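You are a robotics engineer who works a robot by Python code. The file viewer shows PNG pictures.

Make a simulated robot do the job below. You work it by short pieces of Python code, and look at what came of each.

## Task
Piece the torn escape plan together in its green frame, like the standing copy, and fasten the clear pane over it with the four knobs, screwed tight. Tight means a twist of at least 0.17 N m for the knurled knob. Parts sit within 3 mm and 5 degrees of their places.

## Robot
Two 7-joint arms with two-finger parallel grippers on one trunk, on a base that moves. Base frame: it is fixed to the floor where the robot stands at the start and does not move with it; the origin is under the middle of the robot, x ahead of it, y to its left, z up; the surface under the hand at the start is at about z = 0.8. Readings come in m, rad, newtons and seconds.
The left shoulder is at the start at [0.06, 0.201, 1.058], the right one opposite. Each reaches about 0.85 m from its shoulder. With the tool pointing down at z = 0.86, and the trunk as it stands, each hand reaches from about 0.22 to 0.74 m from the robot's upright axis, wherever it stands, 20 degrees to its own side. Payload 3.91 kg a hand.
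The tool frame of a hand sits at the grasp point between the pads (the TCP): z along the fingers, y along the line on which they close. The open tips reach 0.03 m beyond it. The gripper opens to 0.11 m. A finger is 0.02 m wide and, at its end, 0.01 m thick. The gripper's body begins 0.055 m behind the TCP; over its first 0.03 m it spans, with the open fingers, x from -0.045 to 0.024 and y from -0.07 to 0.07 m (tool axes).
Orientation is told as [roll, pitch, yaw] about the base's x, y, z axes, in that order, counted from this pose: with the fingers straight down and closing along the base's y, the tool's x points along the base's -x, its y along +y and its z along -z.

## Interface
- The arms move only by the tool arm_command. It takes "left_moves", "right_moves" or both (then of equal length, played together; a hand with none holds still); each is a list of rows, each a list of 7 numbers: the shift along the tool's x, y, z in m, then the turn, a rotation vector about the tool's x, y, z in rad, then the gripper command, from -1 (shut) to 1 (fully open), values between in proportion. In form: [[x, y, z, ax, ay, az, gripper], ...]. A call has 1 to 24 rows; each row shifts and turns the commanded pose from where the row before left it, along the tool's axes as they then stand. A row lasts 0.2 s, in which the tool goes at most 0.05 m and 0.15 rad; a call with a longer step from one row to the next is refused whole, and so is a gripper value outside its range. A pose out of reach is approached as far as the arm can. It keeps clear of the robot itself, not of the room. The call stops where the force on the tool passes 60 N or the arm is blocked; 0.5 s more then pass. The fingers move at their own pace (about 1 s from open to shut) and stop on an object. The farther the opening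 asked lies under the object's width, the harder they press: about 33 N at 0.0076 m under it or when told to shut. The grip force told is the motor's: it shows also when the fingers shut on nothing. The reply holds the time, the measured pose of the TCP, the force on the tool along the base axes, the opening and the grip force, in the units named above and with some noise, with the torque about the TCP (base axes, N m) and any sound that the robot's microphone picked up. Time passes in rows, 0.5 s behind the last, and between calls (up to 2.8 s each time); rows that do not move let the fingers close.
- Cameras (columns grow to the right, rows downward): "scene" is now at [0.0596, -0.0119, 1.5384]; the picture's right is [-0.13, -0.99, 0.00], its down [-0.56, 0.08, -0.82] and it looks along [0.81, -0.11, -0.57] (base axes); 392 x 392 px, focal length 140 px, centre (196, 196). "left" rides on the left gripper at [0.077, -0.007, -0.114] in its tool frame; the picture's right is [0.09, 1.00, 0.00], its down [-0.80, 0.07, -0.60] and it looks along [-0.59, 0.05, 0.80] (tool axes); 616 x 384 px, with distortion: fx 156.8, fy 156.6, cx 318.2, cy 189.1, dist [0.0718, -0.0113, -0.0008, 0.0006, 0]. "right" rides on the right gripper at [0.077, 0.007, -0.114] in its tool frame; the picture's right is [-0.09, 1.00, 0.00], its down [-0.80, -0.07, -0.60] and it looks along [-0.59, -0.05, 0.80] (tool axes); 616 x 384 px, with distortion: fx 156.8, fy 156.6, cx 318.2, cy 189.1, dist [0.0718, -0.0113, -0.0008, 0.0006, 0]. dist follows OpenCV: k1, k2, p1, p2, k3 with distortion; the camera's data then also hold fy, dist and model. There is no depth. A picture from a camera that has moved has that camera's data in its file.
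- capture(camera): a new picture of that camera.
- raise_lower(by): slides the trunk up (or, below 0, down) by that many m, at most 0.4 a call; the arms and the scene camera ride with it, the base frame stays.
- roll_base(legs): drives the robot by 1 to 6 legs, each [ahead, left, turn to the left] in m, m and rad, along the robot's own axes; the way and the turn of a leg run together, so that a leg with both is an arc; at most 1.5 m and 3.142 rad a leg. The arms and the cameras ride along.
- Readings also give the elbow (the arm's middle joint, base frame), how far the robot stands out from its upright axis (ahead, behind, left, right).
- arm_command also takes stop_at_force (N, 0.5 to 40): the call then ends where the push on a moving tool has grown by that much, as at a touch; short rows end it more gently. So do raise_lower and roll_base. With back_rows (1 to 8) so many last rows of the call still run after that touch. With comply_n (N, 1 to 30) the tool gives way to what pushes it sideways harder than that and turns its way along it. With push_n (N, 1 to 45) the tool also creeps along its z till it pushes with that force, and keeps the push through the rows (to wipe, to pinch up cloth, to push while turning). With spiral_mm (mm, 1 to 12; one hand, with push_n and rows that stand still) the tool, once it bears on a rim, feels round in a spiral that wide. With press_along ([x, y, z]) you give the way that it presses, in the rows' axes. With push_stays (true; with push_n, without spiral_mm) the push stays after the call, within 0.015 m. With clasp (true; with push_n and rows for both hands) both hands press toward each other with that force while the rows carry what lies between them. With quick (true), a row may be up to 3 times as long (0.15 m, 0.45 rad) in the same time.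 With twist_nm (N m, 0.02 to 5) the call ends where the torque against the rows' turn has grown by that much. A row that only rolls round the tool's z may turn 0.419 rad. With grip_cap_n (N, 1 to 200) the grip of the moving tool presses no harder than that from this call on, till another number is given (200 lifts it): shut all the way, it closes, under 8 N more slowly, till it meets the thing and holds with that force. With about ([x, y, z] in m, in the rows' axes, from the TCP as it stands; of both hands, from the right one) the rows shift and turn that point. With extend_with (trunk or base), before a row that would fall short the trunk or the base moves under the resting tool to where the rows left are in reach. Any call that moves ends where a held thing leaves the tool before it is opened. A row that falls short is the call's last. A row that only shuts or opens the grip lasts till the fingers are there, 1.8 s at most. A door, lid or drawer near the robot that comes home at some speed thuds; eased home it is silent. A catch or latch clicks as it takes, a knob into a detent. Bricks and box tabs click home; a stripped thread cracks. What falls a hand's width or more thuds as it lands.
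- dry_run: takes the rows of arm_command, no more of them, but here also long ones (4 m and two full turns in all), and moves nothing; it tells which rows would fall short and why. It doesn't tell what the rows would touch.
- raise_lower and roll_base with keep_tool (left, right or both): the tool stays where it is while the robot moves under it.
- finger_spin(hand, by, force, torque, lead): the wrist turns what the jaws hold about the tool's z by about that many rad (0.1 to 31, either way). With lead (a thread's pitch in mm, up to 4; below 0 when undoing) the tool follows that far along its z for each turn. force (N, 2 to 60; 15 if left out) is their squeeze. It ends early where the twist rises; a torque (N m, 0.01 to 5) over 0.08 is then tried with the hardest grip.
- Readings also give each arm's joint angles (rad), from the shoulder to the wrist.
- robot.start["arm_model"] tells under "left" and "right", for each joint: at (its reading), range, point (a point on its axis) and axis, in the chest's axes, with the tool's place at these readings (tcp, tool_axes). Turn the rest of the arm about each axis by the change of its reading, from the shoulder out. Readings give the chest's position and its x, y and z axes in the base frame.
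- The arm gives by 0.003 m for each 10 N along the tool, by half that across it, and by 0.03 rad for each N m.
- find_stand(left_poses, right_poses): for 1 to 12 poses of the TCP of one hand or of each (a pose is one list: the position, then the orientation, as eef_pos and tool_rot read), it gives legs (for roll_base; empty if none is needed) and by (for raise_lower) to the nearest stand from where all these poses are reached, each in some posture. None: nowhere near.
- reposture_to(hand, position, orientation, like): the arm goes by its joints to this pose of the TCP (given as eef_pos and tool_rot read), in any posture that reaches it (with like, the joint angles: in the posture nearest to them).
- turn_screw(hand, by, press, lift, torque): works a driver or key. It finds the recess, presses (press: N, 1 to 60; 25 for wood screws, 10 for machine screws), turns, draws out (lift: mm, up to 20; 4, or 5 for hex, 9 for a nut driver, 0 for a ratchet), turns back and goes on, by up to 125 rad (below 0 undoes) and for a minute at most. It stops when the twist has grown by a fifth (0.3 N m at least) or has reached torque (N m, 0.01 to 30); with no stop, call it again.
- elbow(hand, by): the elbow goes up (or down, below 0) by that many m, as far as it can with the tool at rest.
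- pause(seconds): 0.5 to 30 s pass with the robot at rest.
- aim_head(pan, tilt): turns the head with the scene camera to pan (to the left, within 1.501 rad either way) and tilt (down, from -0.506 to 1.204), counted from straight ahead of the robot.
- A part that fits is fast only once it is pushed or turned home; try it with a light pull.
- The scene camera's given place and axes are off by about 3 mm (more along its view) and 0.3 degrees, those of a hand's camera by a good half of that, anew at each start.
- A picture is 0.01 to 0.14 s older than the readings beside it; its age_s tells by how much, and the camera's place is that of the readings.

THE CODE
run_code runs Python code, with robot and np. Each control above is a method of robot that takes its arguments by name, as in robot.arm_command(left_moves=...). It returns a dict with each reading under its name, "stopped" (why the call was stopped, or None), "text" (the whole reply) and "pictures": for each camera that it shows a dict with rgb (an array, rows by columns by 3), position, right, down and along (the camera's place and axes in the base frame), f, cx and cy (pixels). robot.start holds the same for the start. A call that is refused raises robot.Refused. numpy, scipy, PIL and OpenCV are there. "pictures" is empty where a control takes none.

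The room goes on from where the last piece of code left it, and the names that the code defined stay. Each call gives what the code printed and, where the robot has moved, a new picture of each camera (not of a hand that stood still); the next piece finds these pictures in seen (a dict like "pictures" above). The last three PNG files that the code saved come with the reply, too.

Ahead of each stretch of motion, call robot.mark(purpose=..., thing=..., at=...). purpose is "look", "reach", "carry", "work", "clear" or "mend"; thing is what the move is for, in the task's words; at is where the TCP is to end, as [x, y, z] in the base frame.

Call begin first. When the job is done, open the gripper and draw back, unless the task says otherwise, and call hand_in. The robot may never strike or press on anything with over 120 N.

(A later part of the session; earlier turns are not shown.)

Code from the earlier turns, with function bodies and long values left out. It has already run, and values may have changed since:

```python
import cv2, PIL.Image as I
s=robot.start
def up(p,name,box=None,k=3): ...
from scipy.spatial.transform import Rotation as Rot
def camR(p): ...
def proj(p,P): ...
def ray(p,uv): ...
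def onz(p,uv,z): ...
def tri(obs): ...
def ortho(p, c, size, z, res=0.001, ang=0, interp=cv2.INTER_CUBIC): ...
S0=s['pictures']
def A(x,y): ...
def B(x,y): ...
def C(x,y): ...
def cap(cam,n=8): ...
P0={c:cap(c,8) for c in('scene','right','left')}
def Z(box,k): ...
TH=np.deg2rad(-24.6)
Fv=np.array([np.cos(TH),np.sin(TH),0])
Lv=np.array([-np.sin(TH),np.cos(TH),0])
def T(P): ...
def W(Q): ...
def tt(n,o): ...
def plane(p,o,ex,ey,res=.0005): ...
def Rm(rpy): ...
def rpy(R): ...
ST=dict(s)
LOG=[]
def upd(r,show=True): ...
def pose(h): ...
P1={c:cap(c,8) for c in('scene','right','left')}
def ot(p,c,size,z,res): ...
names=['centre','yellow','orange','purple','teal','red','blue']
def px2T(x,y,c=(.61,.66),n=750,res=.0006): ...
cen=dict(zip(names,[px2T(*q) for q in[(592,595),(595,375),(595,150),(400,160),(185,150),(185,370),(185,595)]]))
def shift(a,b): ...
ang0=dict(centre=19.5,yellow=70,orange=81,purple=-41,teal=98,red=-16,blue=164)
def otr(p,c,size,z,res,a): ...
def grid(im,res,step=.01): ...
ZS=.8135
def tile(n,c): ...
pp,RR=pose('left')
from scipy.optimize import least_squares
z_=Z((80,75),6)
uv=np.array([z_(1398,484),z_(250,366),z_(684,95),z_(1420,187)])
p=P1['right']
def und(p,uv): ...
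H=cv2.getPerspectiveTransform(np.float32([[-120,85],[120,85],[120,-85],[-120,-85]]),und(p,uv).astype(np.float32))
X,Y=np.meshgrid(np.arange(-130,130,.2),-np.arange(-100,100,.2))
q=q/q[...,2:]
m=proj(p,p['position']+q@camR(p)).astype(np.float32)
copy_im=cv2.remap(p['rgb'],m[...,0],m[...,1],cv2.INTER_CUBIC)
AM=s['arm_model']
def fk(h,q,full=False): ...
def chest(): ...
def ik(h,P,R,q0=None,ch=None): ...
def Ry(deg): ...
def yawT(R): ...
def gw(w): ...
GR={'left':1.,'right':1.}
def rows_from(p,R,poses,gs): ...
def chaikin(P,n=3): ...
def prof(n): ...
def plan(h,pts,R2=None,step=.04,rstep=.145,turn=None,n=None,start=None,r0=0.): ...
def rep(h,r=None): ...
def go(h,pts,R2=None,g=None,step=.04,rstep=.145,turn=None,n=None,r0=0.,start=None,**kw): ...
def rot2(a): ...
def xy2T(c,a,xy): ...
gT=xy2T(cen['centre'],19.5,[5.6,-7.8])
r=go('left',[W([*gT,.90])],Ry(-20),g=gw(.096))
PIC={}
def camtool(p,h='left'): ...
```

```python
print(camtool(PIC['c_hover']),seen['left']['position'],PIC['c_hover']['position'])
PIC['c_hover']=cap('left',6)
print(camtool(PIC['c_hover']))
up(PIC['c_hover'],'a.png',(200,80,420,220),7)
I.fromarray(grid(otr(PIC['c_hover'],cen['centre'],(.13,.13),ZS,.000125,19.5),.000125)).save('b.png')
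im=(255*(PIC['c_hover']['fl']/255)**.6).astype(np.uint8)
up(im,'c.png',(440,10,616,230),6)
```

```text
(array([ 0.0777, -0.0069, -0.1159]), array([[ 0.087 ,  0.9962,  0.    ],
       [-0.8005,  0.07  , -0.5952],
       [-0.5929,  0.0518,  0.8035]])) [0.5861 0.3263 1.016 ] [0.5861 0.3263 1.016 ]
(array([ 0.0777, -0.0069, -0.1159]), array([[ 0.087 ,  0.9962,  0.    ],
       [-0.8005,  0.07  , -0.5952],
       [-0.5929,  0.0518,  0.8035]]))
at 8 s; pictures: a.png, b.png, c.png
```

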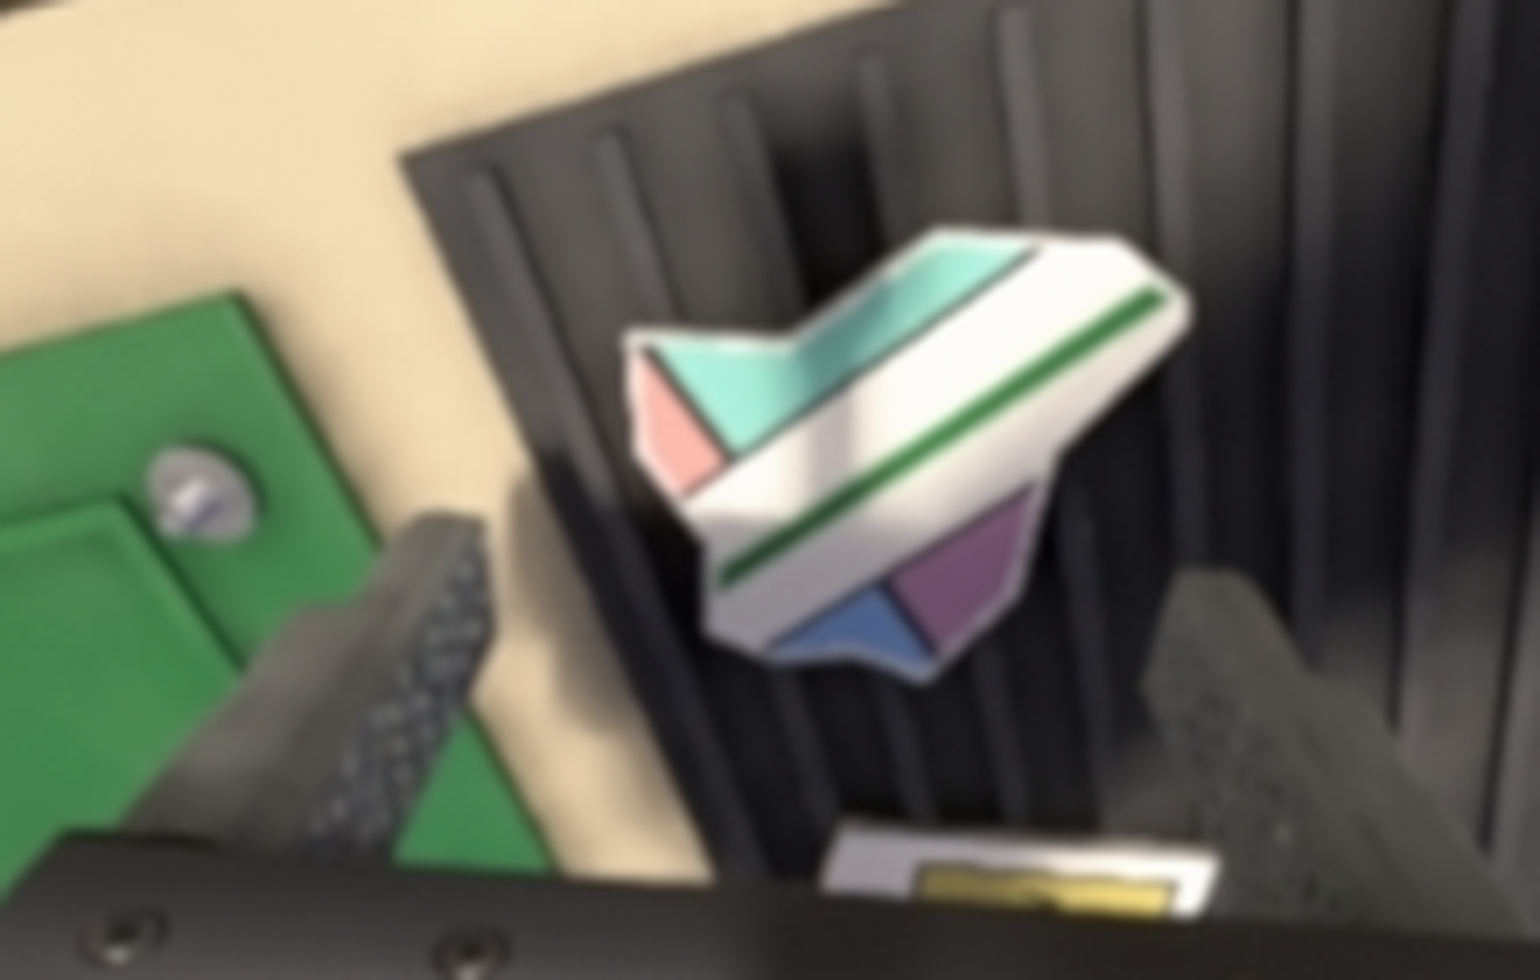

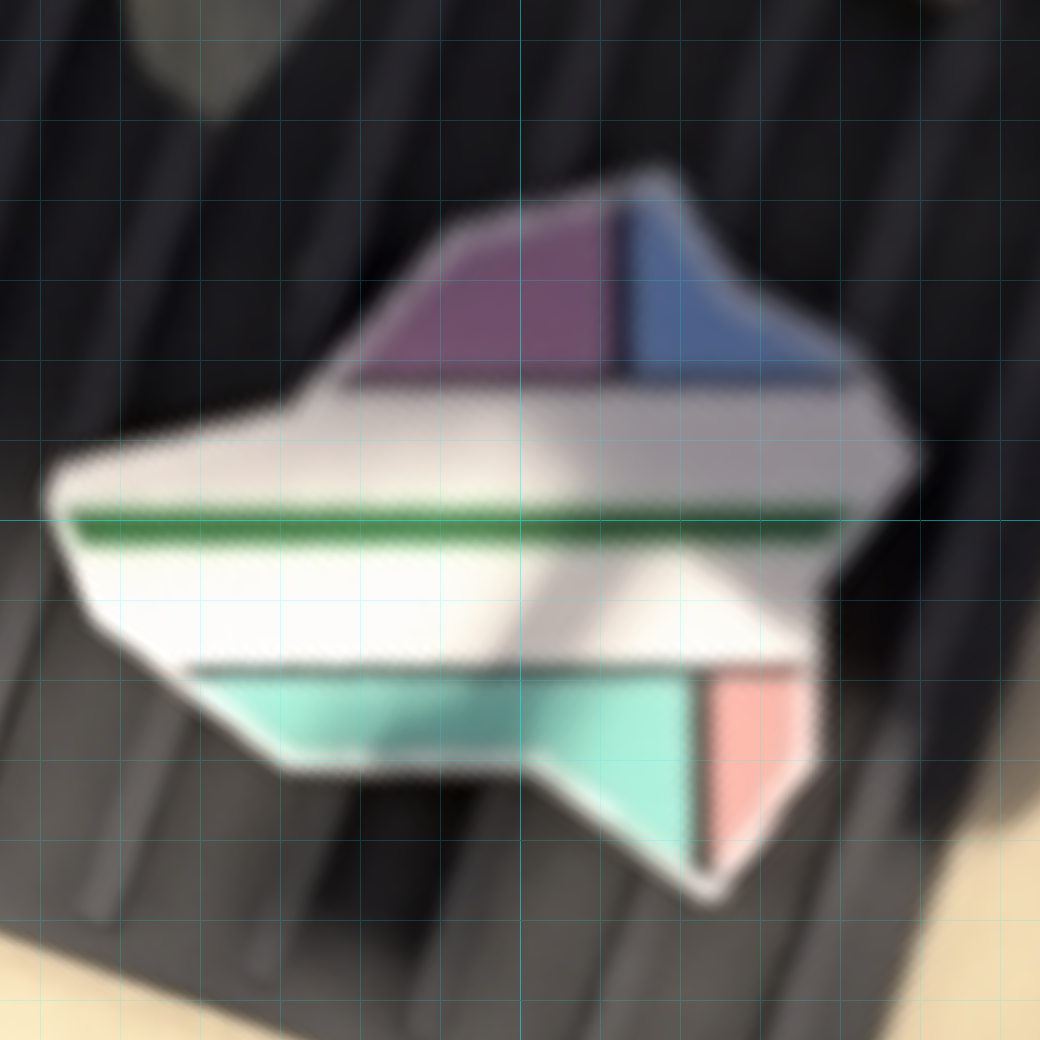

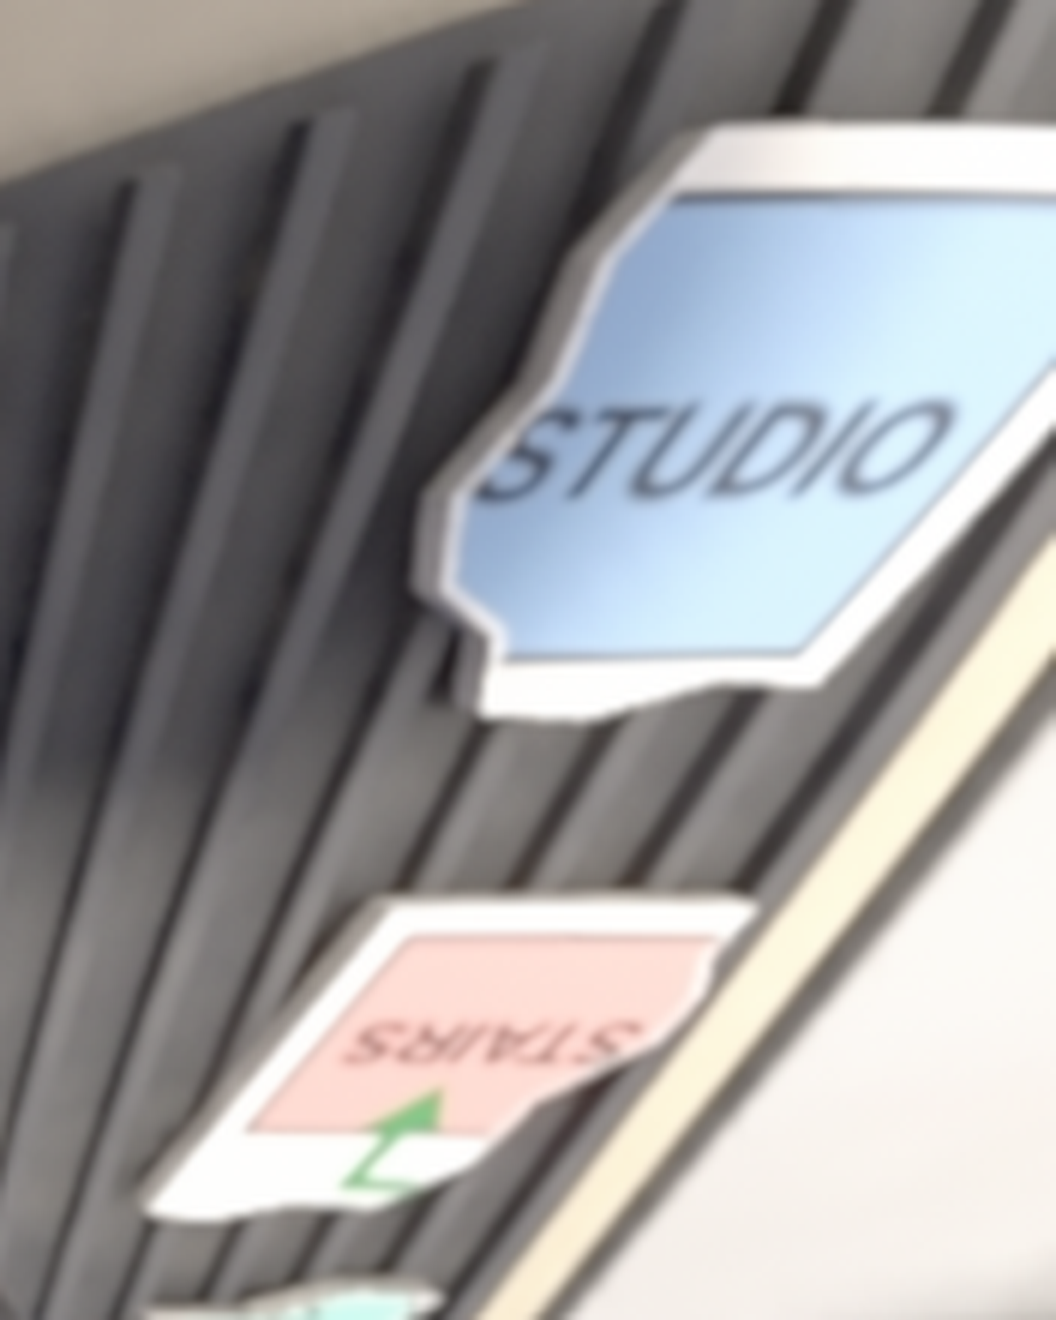

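```python
p=PIC['c_hover'];c_=Z((440,10),6);a_=Z((200,80),7)
def drop(p,top,bot,z):
    X=onz(p,top,z);r=least_squares(lambda d:proj(p,X-[0,0,d[0]])-np.array(bot),[.004]);return r.x[0],r.fun
print('thick',drop(p,c_(452,495),c_(421,497),ZS),drop(p,c_(441,590),c_(411,592),ZS),drop(p,c_(483,719),c_(455,717),ZS))
print('rib',drop(p,c_(316,116),c_(294,123),.808),drop(p,c_(498,56),c_(471,65),.808))
pp,RR=pose('left')
for nm,uv in dict(l_in_near=(484,520),l_in_far=(497,632),l_out_near=(422,512),r_in_near=(1178,568),r_in_far=(1138,685),r_out_near=(1243,570)).items():
    print(nm,RR.T@(onz(p,a_(*uv),pp[2]-.03)-pp))
for z in(.812,.814):
    ims=[ot(q,cen['centre'],(.12,.12),z,.0005) for q in(p,P1['left'],P1['right'])]
    ims2=[ot(q,cen['blue'],(.11,.11),z,.0005) for q in(p,P1['left'])]
I.fromarray(np.hstack([grid(otr(p,cen[n],(.13,.13),ZS,.00025,ang0[n]),.00025) for n in('blue','red','teal')])).save('a.png')
up(p,'b.png',(10,110,270,280),6)
I.fromarray(grid(ot(p,(.535,.26),(.36,.28),.807,.00025),.00025)).save('c.png')
```

```text
thick (np.float64(0.0054184397753343945), array([ 0.0876, -0.8508])) (np.float64(0.0053869124670905605), array([ 0.2175, -1.1964])) (np.float64(0.005116996700816258), array([ 0.2481, -0.8906]))
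rib (np.float64(0.0039201739952910404), array([-0.0684, -0.2924])) (np.float64(0.004050457300270247), array([-0.096 , -0.4017]))
l_in_near [ 0.0088 -0.0498  0.0301]
l_in_far [-0.0093 -0.0498  0.0302]
l_out_near [ 0.0091 -0.0582  0.0302]
r_in_near [0.0101 0.0494 0.0298]
r_in_far [-0.0099  0.0488  0.0299]
r_out_near [0.0105 0.0587 0.0298]
at 8 s; pictures: a.png, b.png, c.png
```

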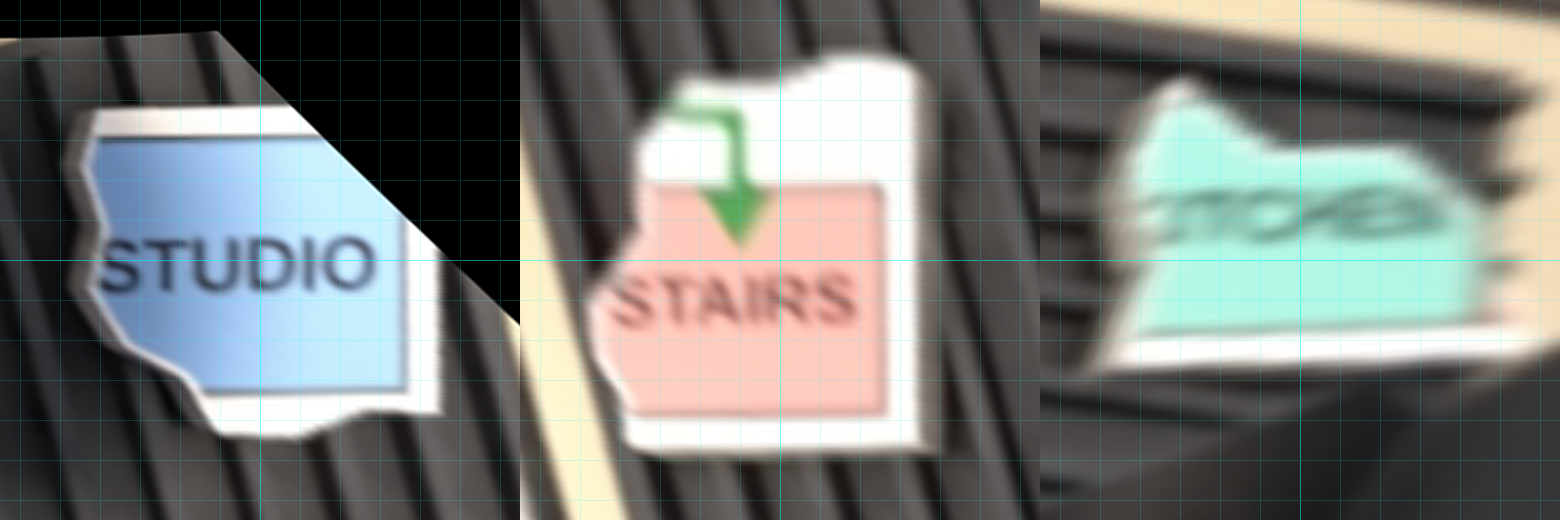

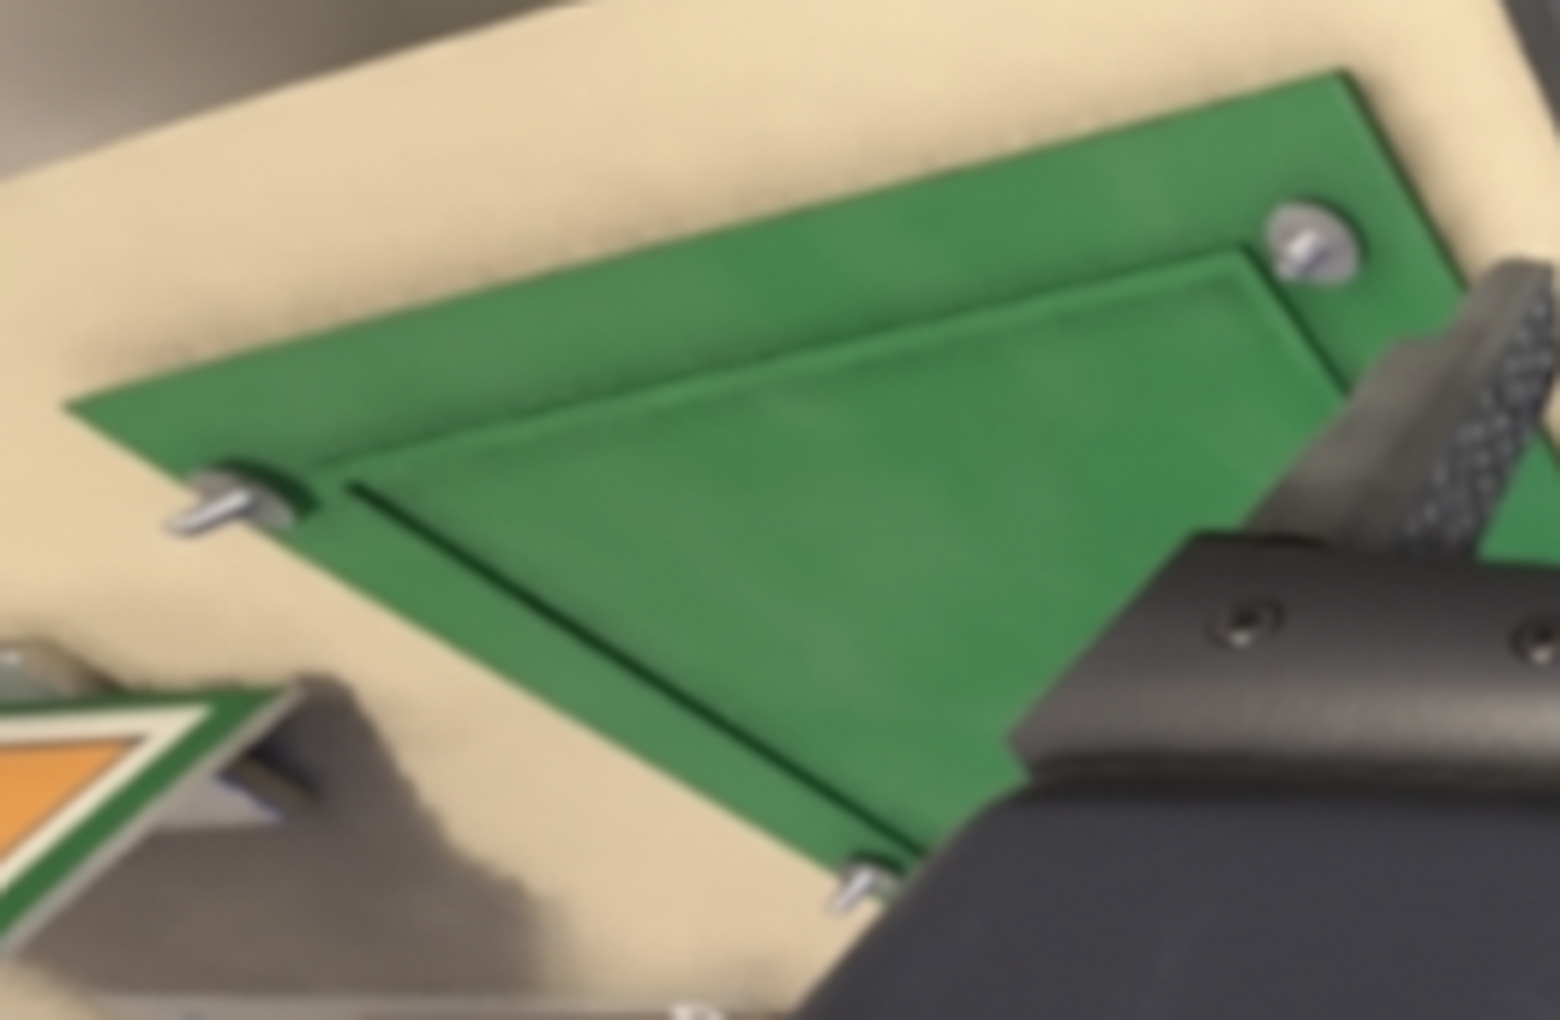

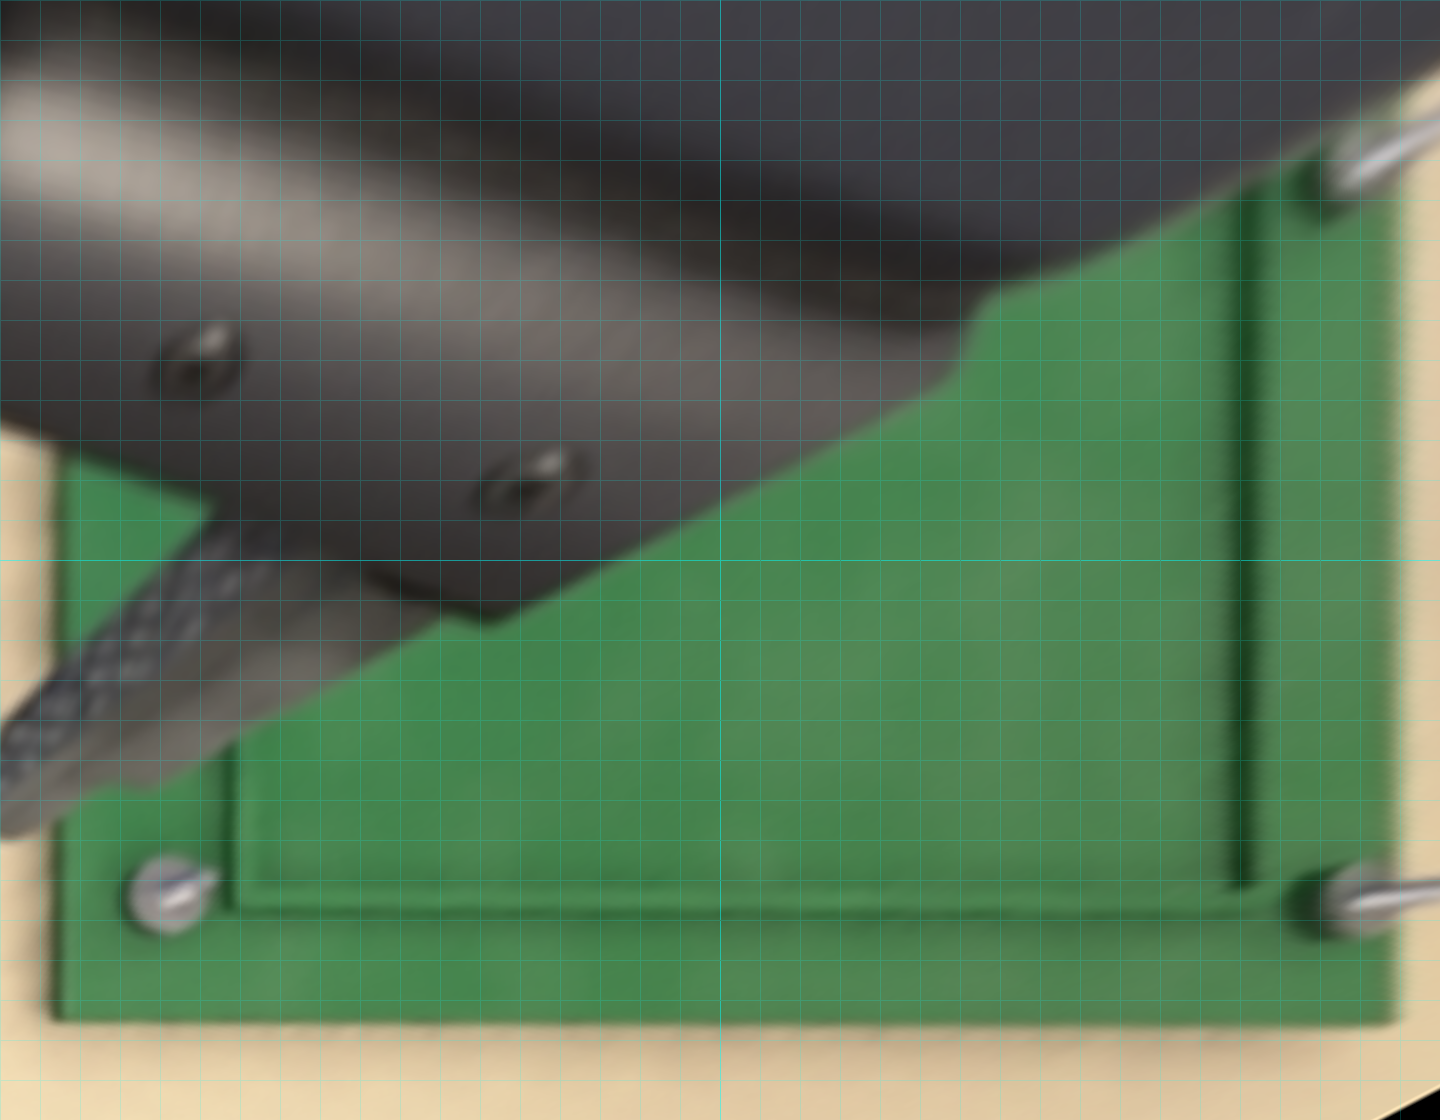

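```python
def draw(im,c,res,a,polys,col=(255,0,0)):
    im=np.ascontiguousarray(im);h,w=im.shape[:2]
    for P in polys:
        P=np.asarray(P);v=np.stack([-(P[:,1]-c[1]),P[:,0]-c[0]],-1)@rot2(a)
        q=np.stack([w/2+v[:,0]/res,h/2-v[:,1]/res],-1)
        cv2.polylines(im,[np.round(q*16).astype(np.int32)],True,col,1,cv2.LINE_AA,4)
    return im
def feet(c,yaw,w):
    w=w*500
    return [xy2T(c,yaw,[[sg*w,-10],[sg*w,10],[sg*(w+10),10],[sg*(w+10),-10]]) for sg in(1,-1)]
def gam(im,g=.6): return (255*(im/255.)**g).astype(np.uint8)
I.fromarray(np.hstack([draw(gam(otr(p,gT,(.15,.13),z,.0002,0)),gT,.0002,0,feet(gT,-20,w)) for z,w in((.805,.096),(.81,.08))])).save('a.png')
```

```text
at 8 s; pictures: a.png
```

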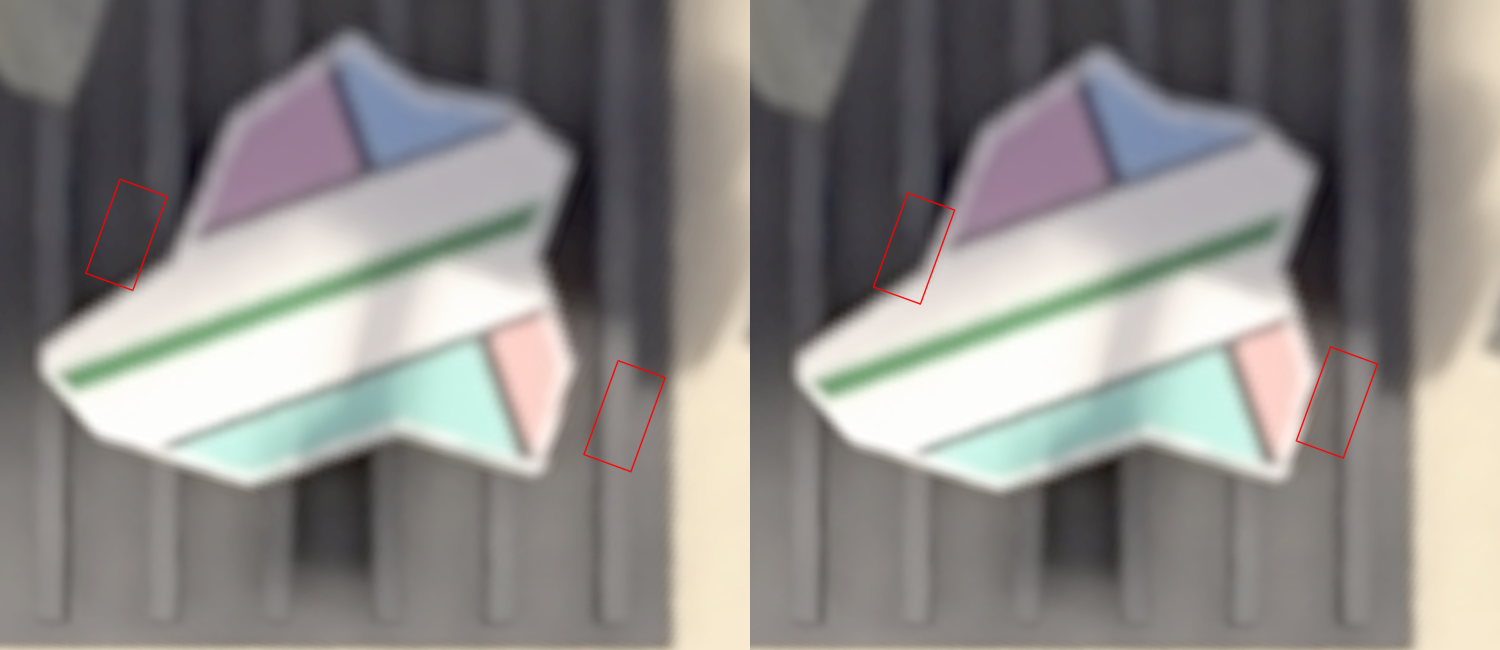

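```python
gT=xy2T(gT,-20,[0,6.3])
robot.mark(purpose='reach',thing='middle scrap of the torn escape plan',at=W([*gT,.837]).tolist())
r=go('left',[W([*gT,.848])],Ry(-20),step=.03)
def snap(name,cam='left',n=5):
    p=cap(cam,n);p['st']=dict(LOG[-1]);p['cam']=cam;PIC[name]=p;return p
PIC['c_hover']['st']=dict(LOG[-2]);PIC['c_hover']['cam']='left'
p=snap('c_low');print(camtool(p))
r=go('left',[W([*gT,.830])],Ry(-20),step=.0015,stop_at_force=2.5)
print(r['text'])
p=snap('c_touch');print(camtool(p))
up(p,'a.png',(200,80,420,220),7)
```

```text
left t 8.4 T [0.4794 0.5195 0.8491] yaw -20.32 z-axis [-0.0011  0.0057] w 0.0958 gf 0.0 F [ 0.6 -0.3  0.9] M [0.   0.   0.02] q [-0.298, 0.709, 0.005, 2.105, -0.702, 0.55, 0.588] chest z 1.0576 stop None
   left joints allow a turn about the tool's z of [4.014, -4.014]
(array([ 0.0778, -0.007 , -0.1131]), array([[ 0.0889,  0.9961, -0.0028],
       [-0.8014,  0.0699, -0.594 ],
       [-0.5914,  0.055 ,  0.8044]]))
left t 10.7 T [0.4794 0.521  0.8412] yaw -20.32 z-axis [0.0008 0.005 ] w 0.0958 gf 0.3 F [ 0.6 -0.7 -0.1] M [ 0.02 -0.01  0.05] q [-0.3, 0.73, -0.01, 2.107, -0.717, 0.522, 0.597] chest z 1.0576 stop stopped in row 9 (left hand): the force on the tool changed by as much as was asked; the commanded pose now lies on the row's line, as far along as the tool got
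   left joints allow a turn about the tool's z of [4.014, -4.014]
   stopped in row 9 (left hand) the force on the tool changed by as much as was asked; the commanded pose now lies on the row's line, as far along as the tool got
clock: 10.7
left_eef_pos: [0.6528, 0.2741, 0.8412]
left_tool_rot: [0.005, 0.001, -0.784]
left_contact_force: [0.2, -0.9, -0.1]
left_wrist_torque: [0.01, -0.02, 0.05]
left_grip_width: 0.0958
left_gripper_force: 0.3
left_joint angles: [-0.3, 0.73, -0.01, 2.107, -0.717, 0.522, 0.597]
left_elbow: [0.6182, 0.4277, 1.3155]
right_eef_pos: [0.4726, -0.1867, 1.1672]
right_tool_rot: [0.0, 0.001, -0.427]
right_contact_force: [0.0, 0.2, 0.6]
right_wrist_torque: [0.01, -0.01, 0.01]
right_grip_width: 0.1101
right_gripper_force: 0.0
right_joint angles: [0.246, 0.084, 0.031, 1.41, -0.344, 1.571, -0.229]
right_elbow: [0.2223, 0.0026, 1.3713]
left joints allow a turn about the tool's z of: [4.014, -4.014]
trunk travel left (down, up): [-0.502, 0.088]
robot x, y, heading: [0.2791, 0.3357, -0.428]
stands out: [0.438, 0.287, 0.292, 0.465]
chest position: [0.2761, 0.3322, 1.0576]
chest axes: [[0.9109, -0.4126, -0.0016], [0.4126, 0.9109, 0.0007], [0.0012, -0.0013, 1.0]]
head pan, tilt: [-0.133, 0.604]
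stopped in row 9 (left hand): the force on the tool changed by as much as was asked; the commanded pose now lies on the row's line, as far along as the tool got
(array([ 0.0787, -0.0077, -0.1134]), array([[ 0.0878,  0.9961, -0.0014],
       [-0.8017,  0.0698, -0.5937],
       [-0.5912,  0.0532,  0.8048]]))
at 11 s; pictures: scene, left, a.png
```

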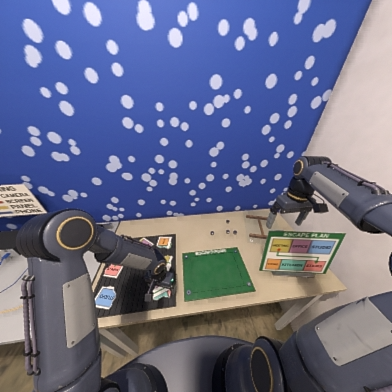

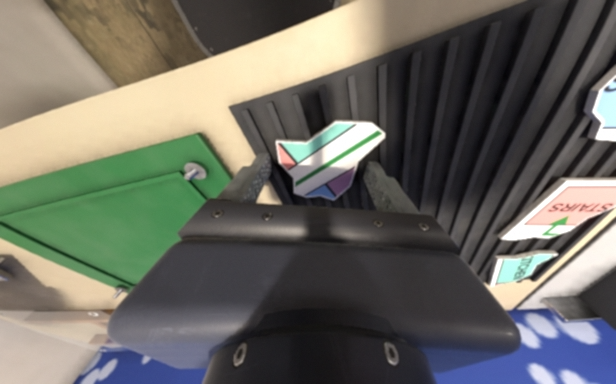

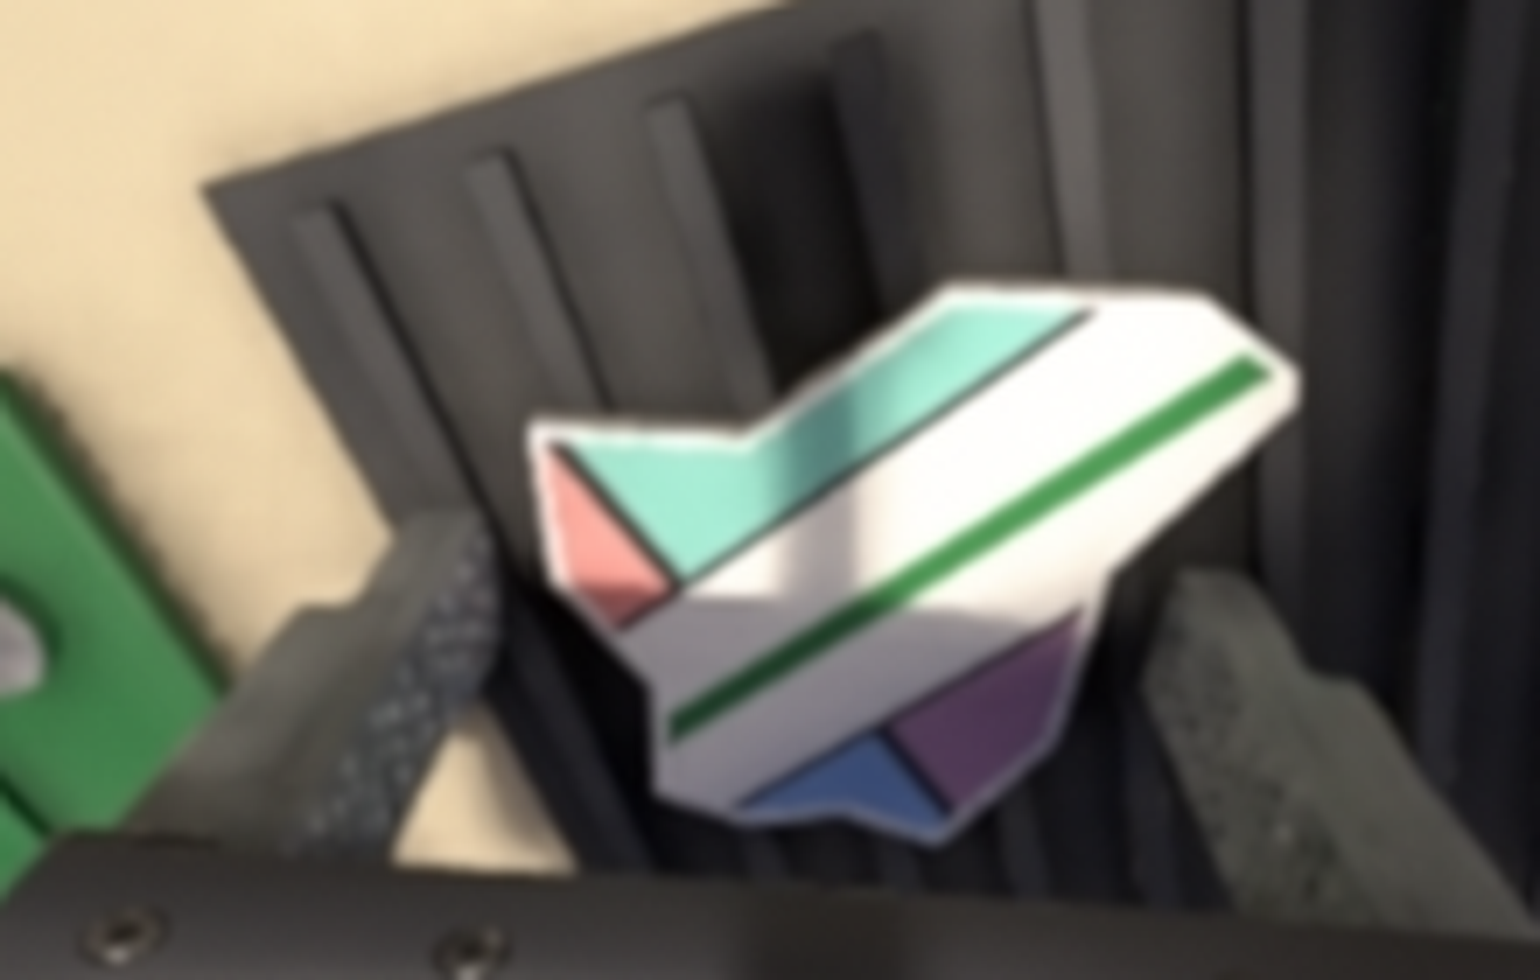

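```python
pr=cap('right',3);print(pr['position'],P1['right']['position'],pr['along'],P1['right']['along'])
for k in('left','right','scene'):
    P0[k]['cam']=k;P1[k]['cam']=k;PIC['p0'+k]=P0[k];PIC['p1'+k]=P1[k];P0[k]['st']={a:b for a,b in s.items() if a!='pictures'};P1[k]['st']=LOG[1]
for k in('p0left','p1left','c_hover','c_low','c_touch'):
    p=PIC[k];st=p['st'];c,Rc=np.array(st['chest position']),np.array(st['chest axes']).T
    pp,RR=fk('left',st['left_joint angles']);pp=c+Rc@pp;RR=Rc@RR
    print(k,p['position'],RR.T@(p['position']-pp),Rm(st['left_tool_rot']).T@(p['position']-st['left_eef_pos']),c)
I.fromarray(np.vstack([np.hstack([grid(otr(PIC[k],cen['centre'],(.13,.13),ZS,.00025,19.5),.00025) for k in ks]) for ks in(('p1left','c_hover','c_touch'),)]+[np.hstack([grid(gam(otr(PIC[k],cen['red'],(.13,.13),ZS,.00025,-16)),.00025) for k in('p1left','c_hover','c_touch')])])).save('a.png')
```

```text
[ 0.4042 -0.1506  1.2801] [ 0.4048 -0.15    1.2796] [ 0.5161 -0.2891 -0.8063] [ 0.5173 -0.2915 -0.8046]
p0left [0.3313 0.311  1.18  ] [ 0.0753 -0.0059 -0.1144] [ 0.078  -0.0077 -0.1139] [ 0.0009 -0.0002  1.0568]
p1left [0.7067 0.4809 1.1808] [ 0.076  -0.0072 -0.1138] [ 0.0763 -0.0068 -0.1156] [0.2786 0.3346 1.0581]
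c_hover [0.5861 0.3263 1.016 ] [ 0.0768 -0.005  -0.1146] [ 0.0777 -0.0069 -0.1159] [0.2761 0.3324 1.0576]
c_low [0.5919 0.3221 0.9624] [ 0.0757 -0.0054 -0.1133] [ 0.0778 -0.007  -0.1131] [0.2762 0.3323 1.0576]
c_touch [0.5913 0.3237 0.9546] [ 0.0767 -0.0054 -0.1133] [ 0.0787 -0.0077 -0.1134] [0.2761 0.3322 1.0576]
at 11 s; pictures: a.png
```

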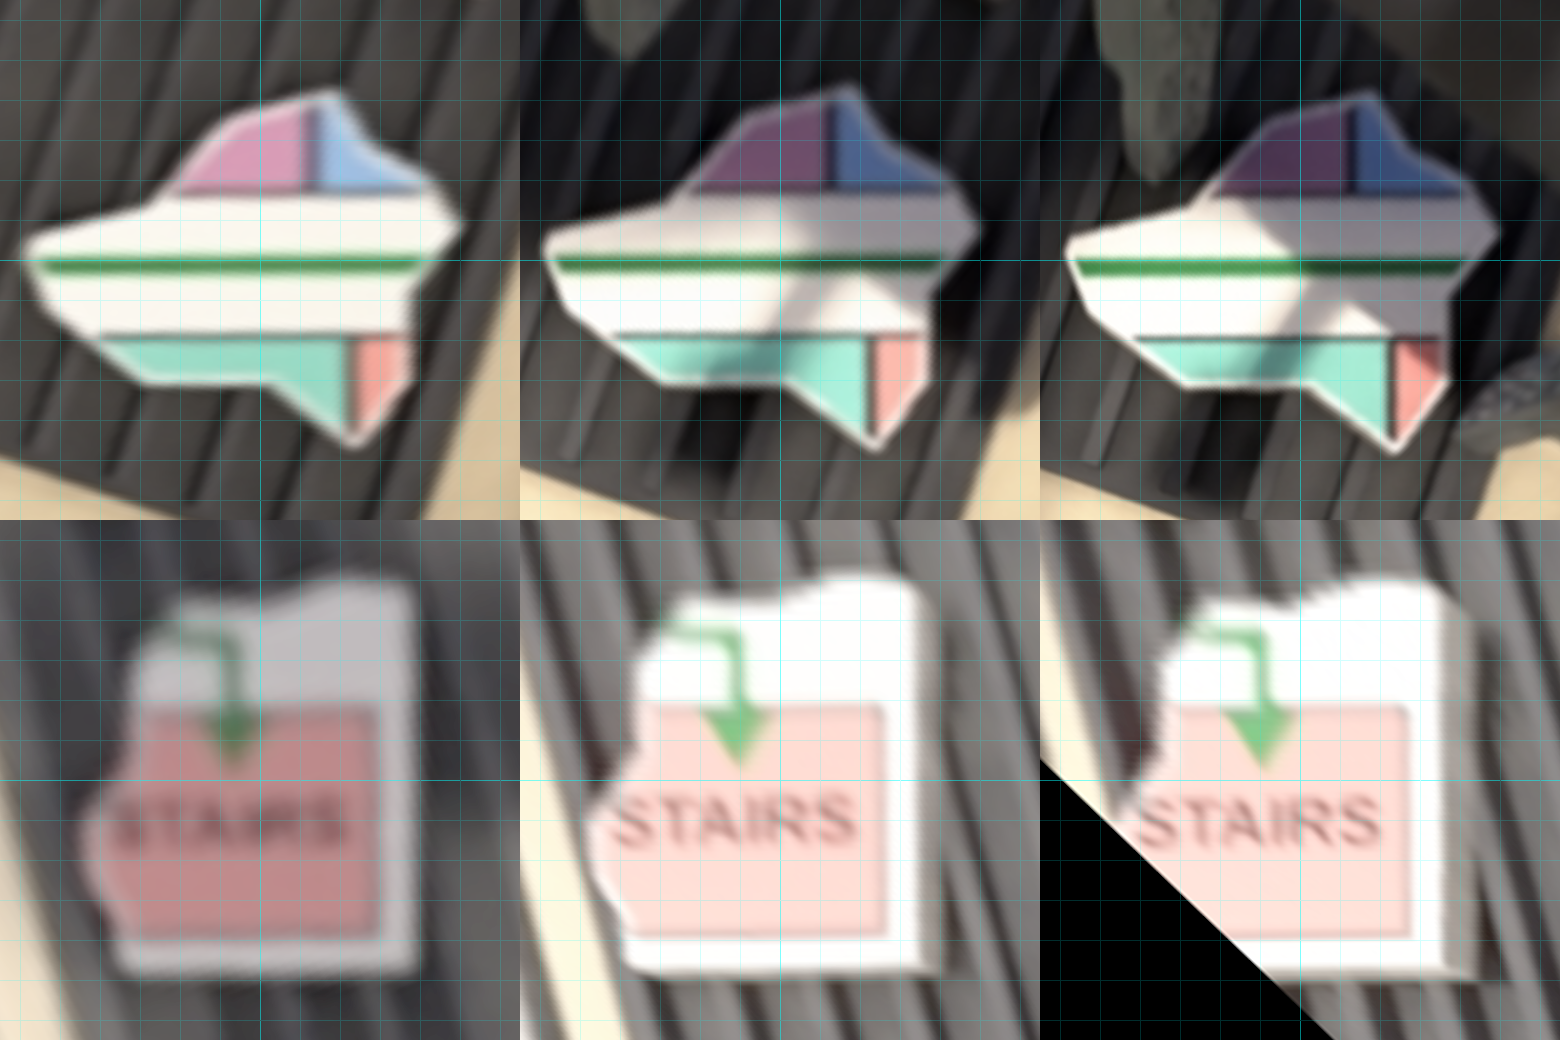

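```python
def step(h,d,still=3,dyaw=0,g=None,n=1,**kw):
    p,R=pose(h)
    if g is not None:GR[h]=g
    rows=rows_from(p,R,[(p+W(d)*(i+1)/n,Rot.from_rotvec([0,0,np.deg2rad(dyaw)*(i+1)/n]).as_matrix()@R) for i in range(n)],[GR[h]]*n)+[[0,0,0,0,0,0,GR[h]]]*still
    r=upd(robot.arm_command(**{h+'_moves':rows},**kw),False);rep(h,r);return r
r=step('left',[0,0,-.0025])
p=snap('c_touch2');print(p['position'])
```

```text
left t 11.5 T [0.4783 0.5194 0.8399] yaw -19.98 z-axis [ 0.0006 -0.0013] w 0.0957 gf 0.2 F [-0.5  1.   8.4] M [-0.32  0.18 -0.11] q [-0.295, 0.731, -0.009, 2.107, -0.712, 0.517, 0.599] chest z 1.0576 stop None
   left_mean force [0.92, 1.3, 7.01]
   right_mean force [-0.13, 0.3, 0.07]
   left joints allow a turn about the tool's z of [4.014, -4.014]
[0.5911 0.3233 0.9542]
at 12 s; pictures: scene
```

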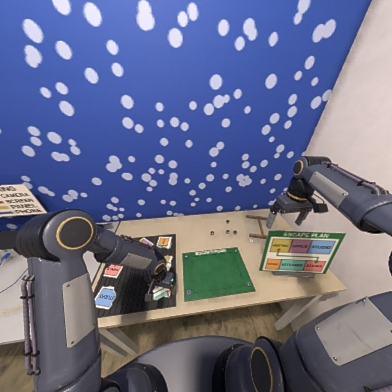

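```python
def grip(h,g,cap_n=None,pre=None,still=0):
    rows=[]
    if pre is not None:
        p,R=pose(h);rows=rows_from(p,R,[(p+W(pre),R)],[GR[h]])
    GR[h]=g;rows+=[[0,0,0,0,0,0,g]]*(1+still)
    kw={} if cap_n is None else dict(grip_cap_n=cap_n)
    r=upd(robot.arm_command(**{h+'_moves':rows},**kw),False);rep(h,r);return r
r=grip('left',-1,12,pre=[0,0,.0037])
p=snap('c_grip');print(p['position'])
up(p,'a.png',(200,80,420,220),7)
```

```text
left t 14.0 T [0.4776 0.5204 0.8409] yaw -20.20 z-axis [0.0058 0.0042] w 0.076 gf 9.8 F [-0.6 -0.5  0.9] M [-0.01 -0.   -0.03] q [-0.305, 0.726, -0.014, 2.11, -0.719, 0.517, 0.604] chest z 1.0576 stop None
   left joints allow a turn about the tool's z of [4.014, -4.014]
[0.5925 0.3233 0.9551]
at 14 s; pictures: scene, left, a.png
```

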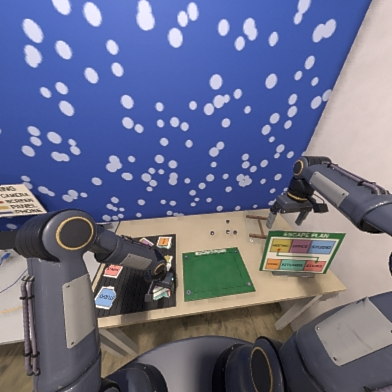

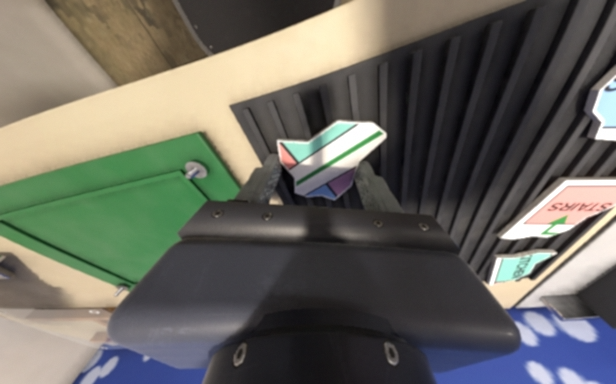

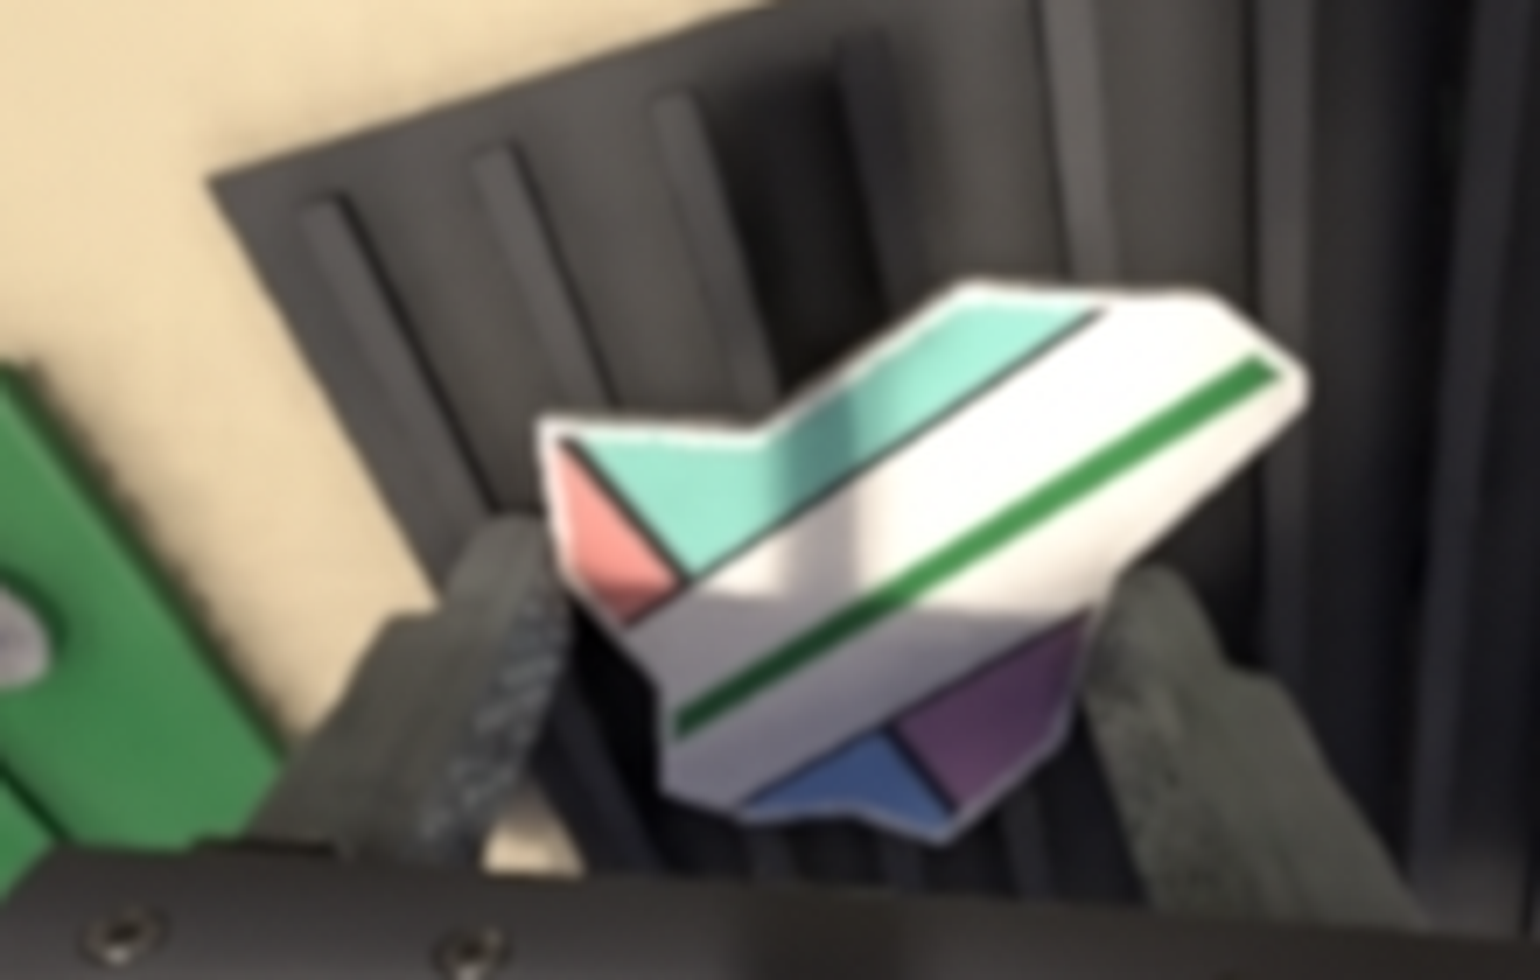

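```python
FC=np.array([.5385,.260])
tg=xy2T(FC,0,[25.3,-5.4])
robot.mark(purpose='carry',thing='middle scrap of the torn escape plan',at=W([*tg,.838]).tolist())
r=go('left',[W([*gT,.895]),W([*tg,.895]),W([*tg,.862])],Ry(-39.5),step=.035,r0=.1)
p=snap('c_over')
up(p,'a.png',(130,20,520,220),4)
I.fromarray(grid(ot(p,FC,(.36,.28),.807,.00025),.00025)).save('c.png')
```

```text
left t 16.8 T [0.5347 0.2355 0.8627] yaw -39.06 z-axis [-0.0025 -0.0031] w 0.076 gf 10.1 F [-1.1 -0.1 -1.1] M [ 0.01 -0.02 -0.02] q [-0.649, 1.225, 0.244, 1.244, -0.569, 1.021, 0.461] chest z 1.0574 stop None
   left joints allow a turn about the tool's z of [3.665, -3.316]
at 17 s; pictures: scene, left, a.png, c.png
```

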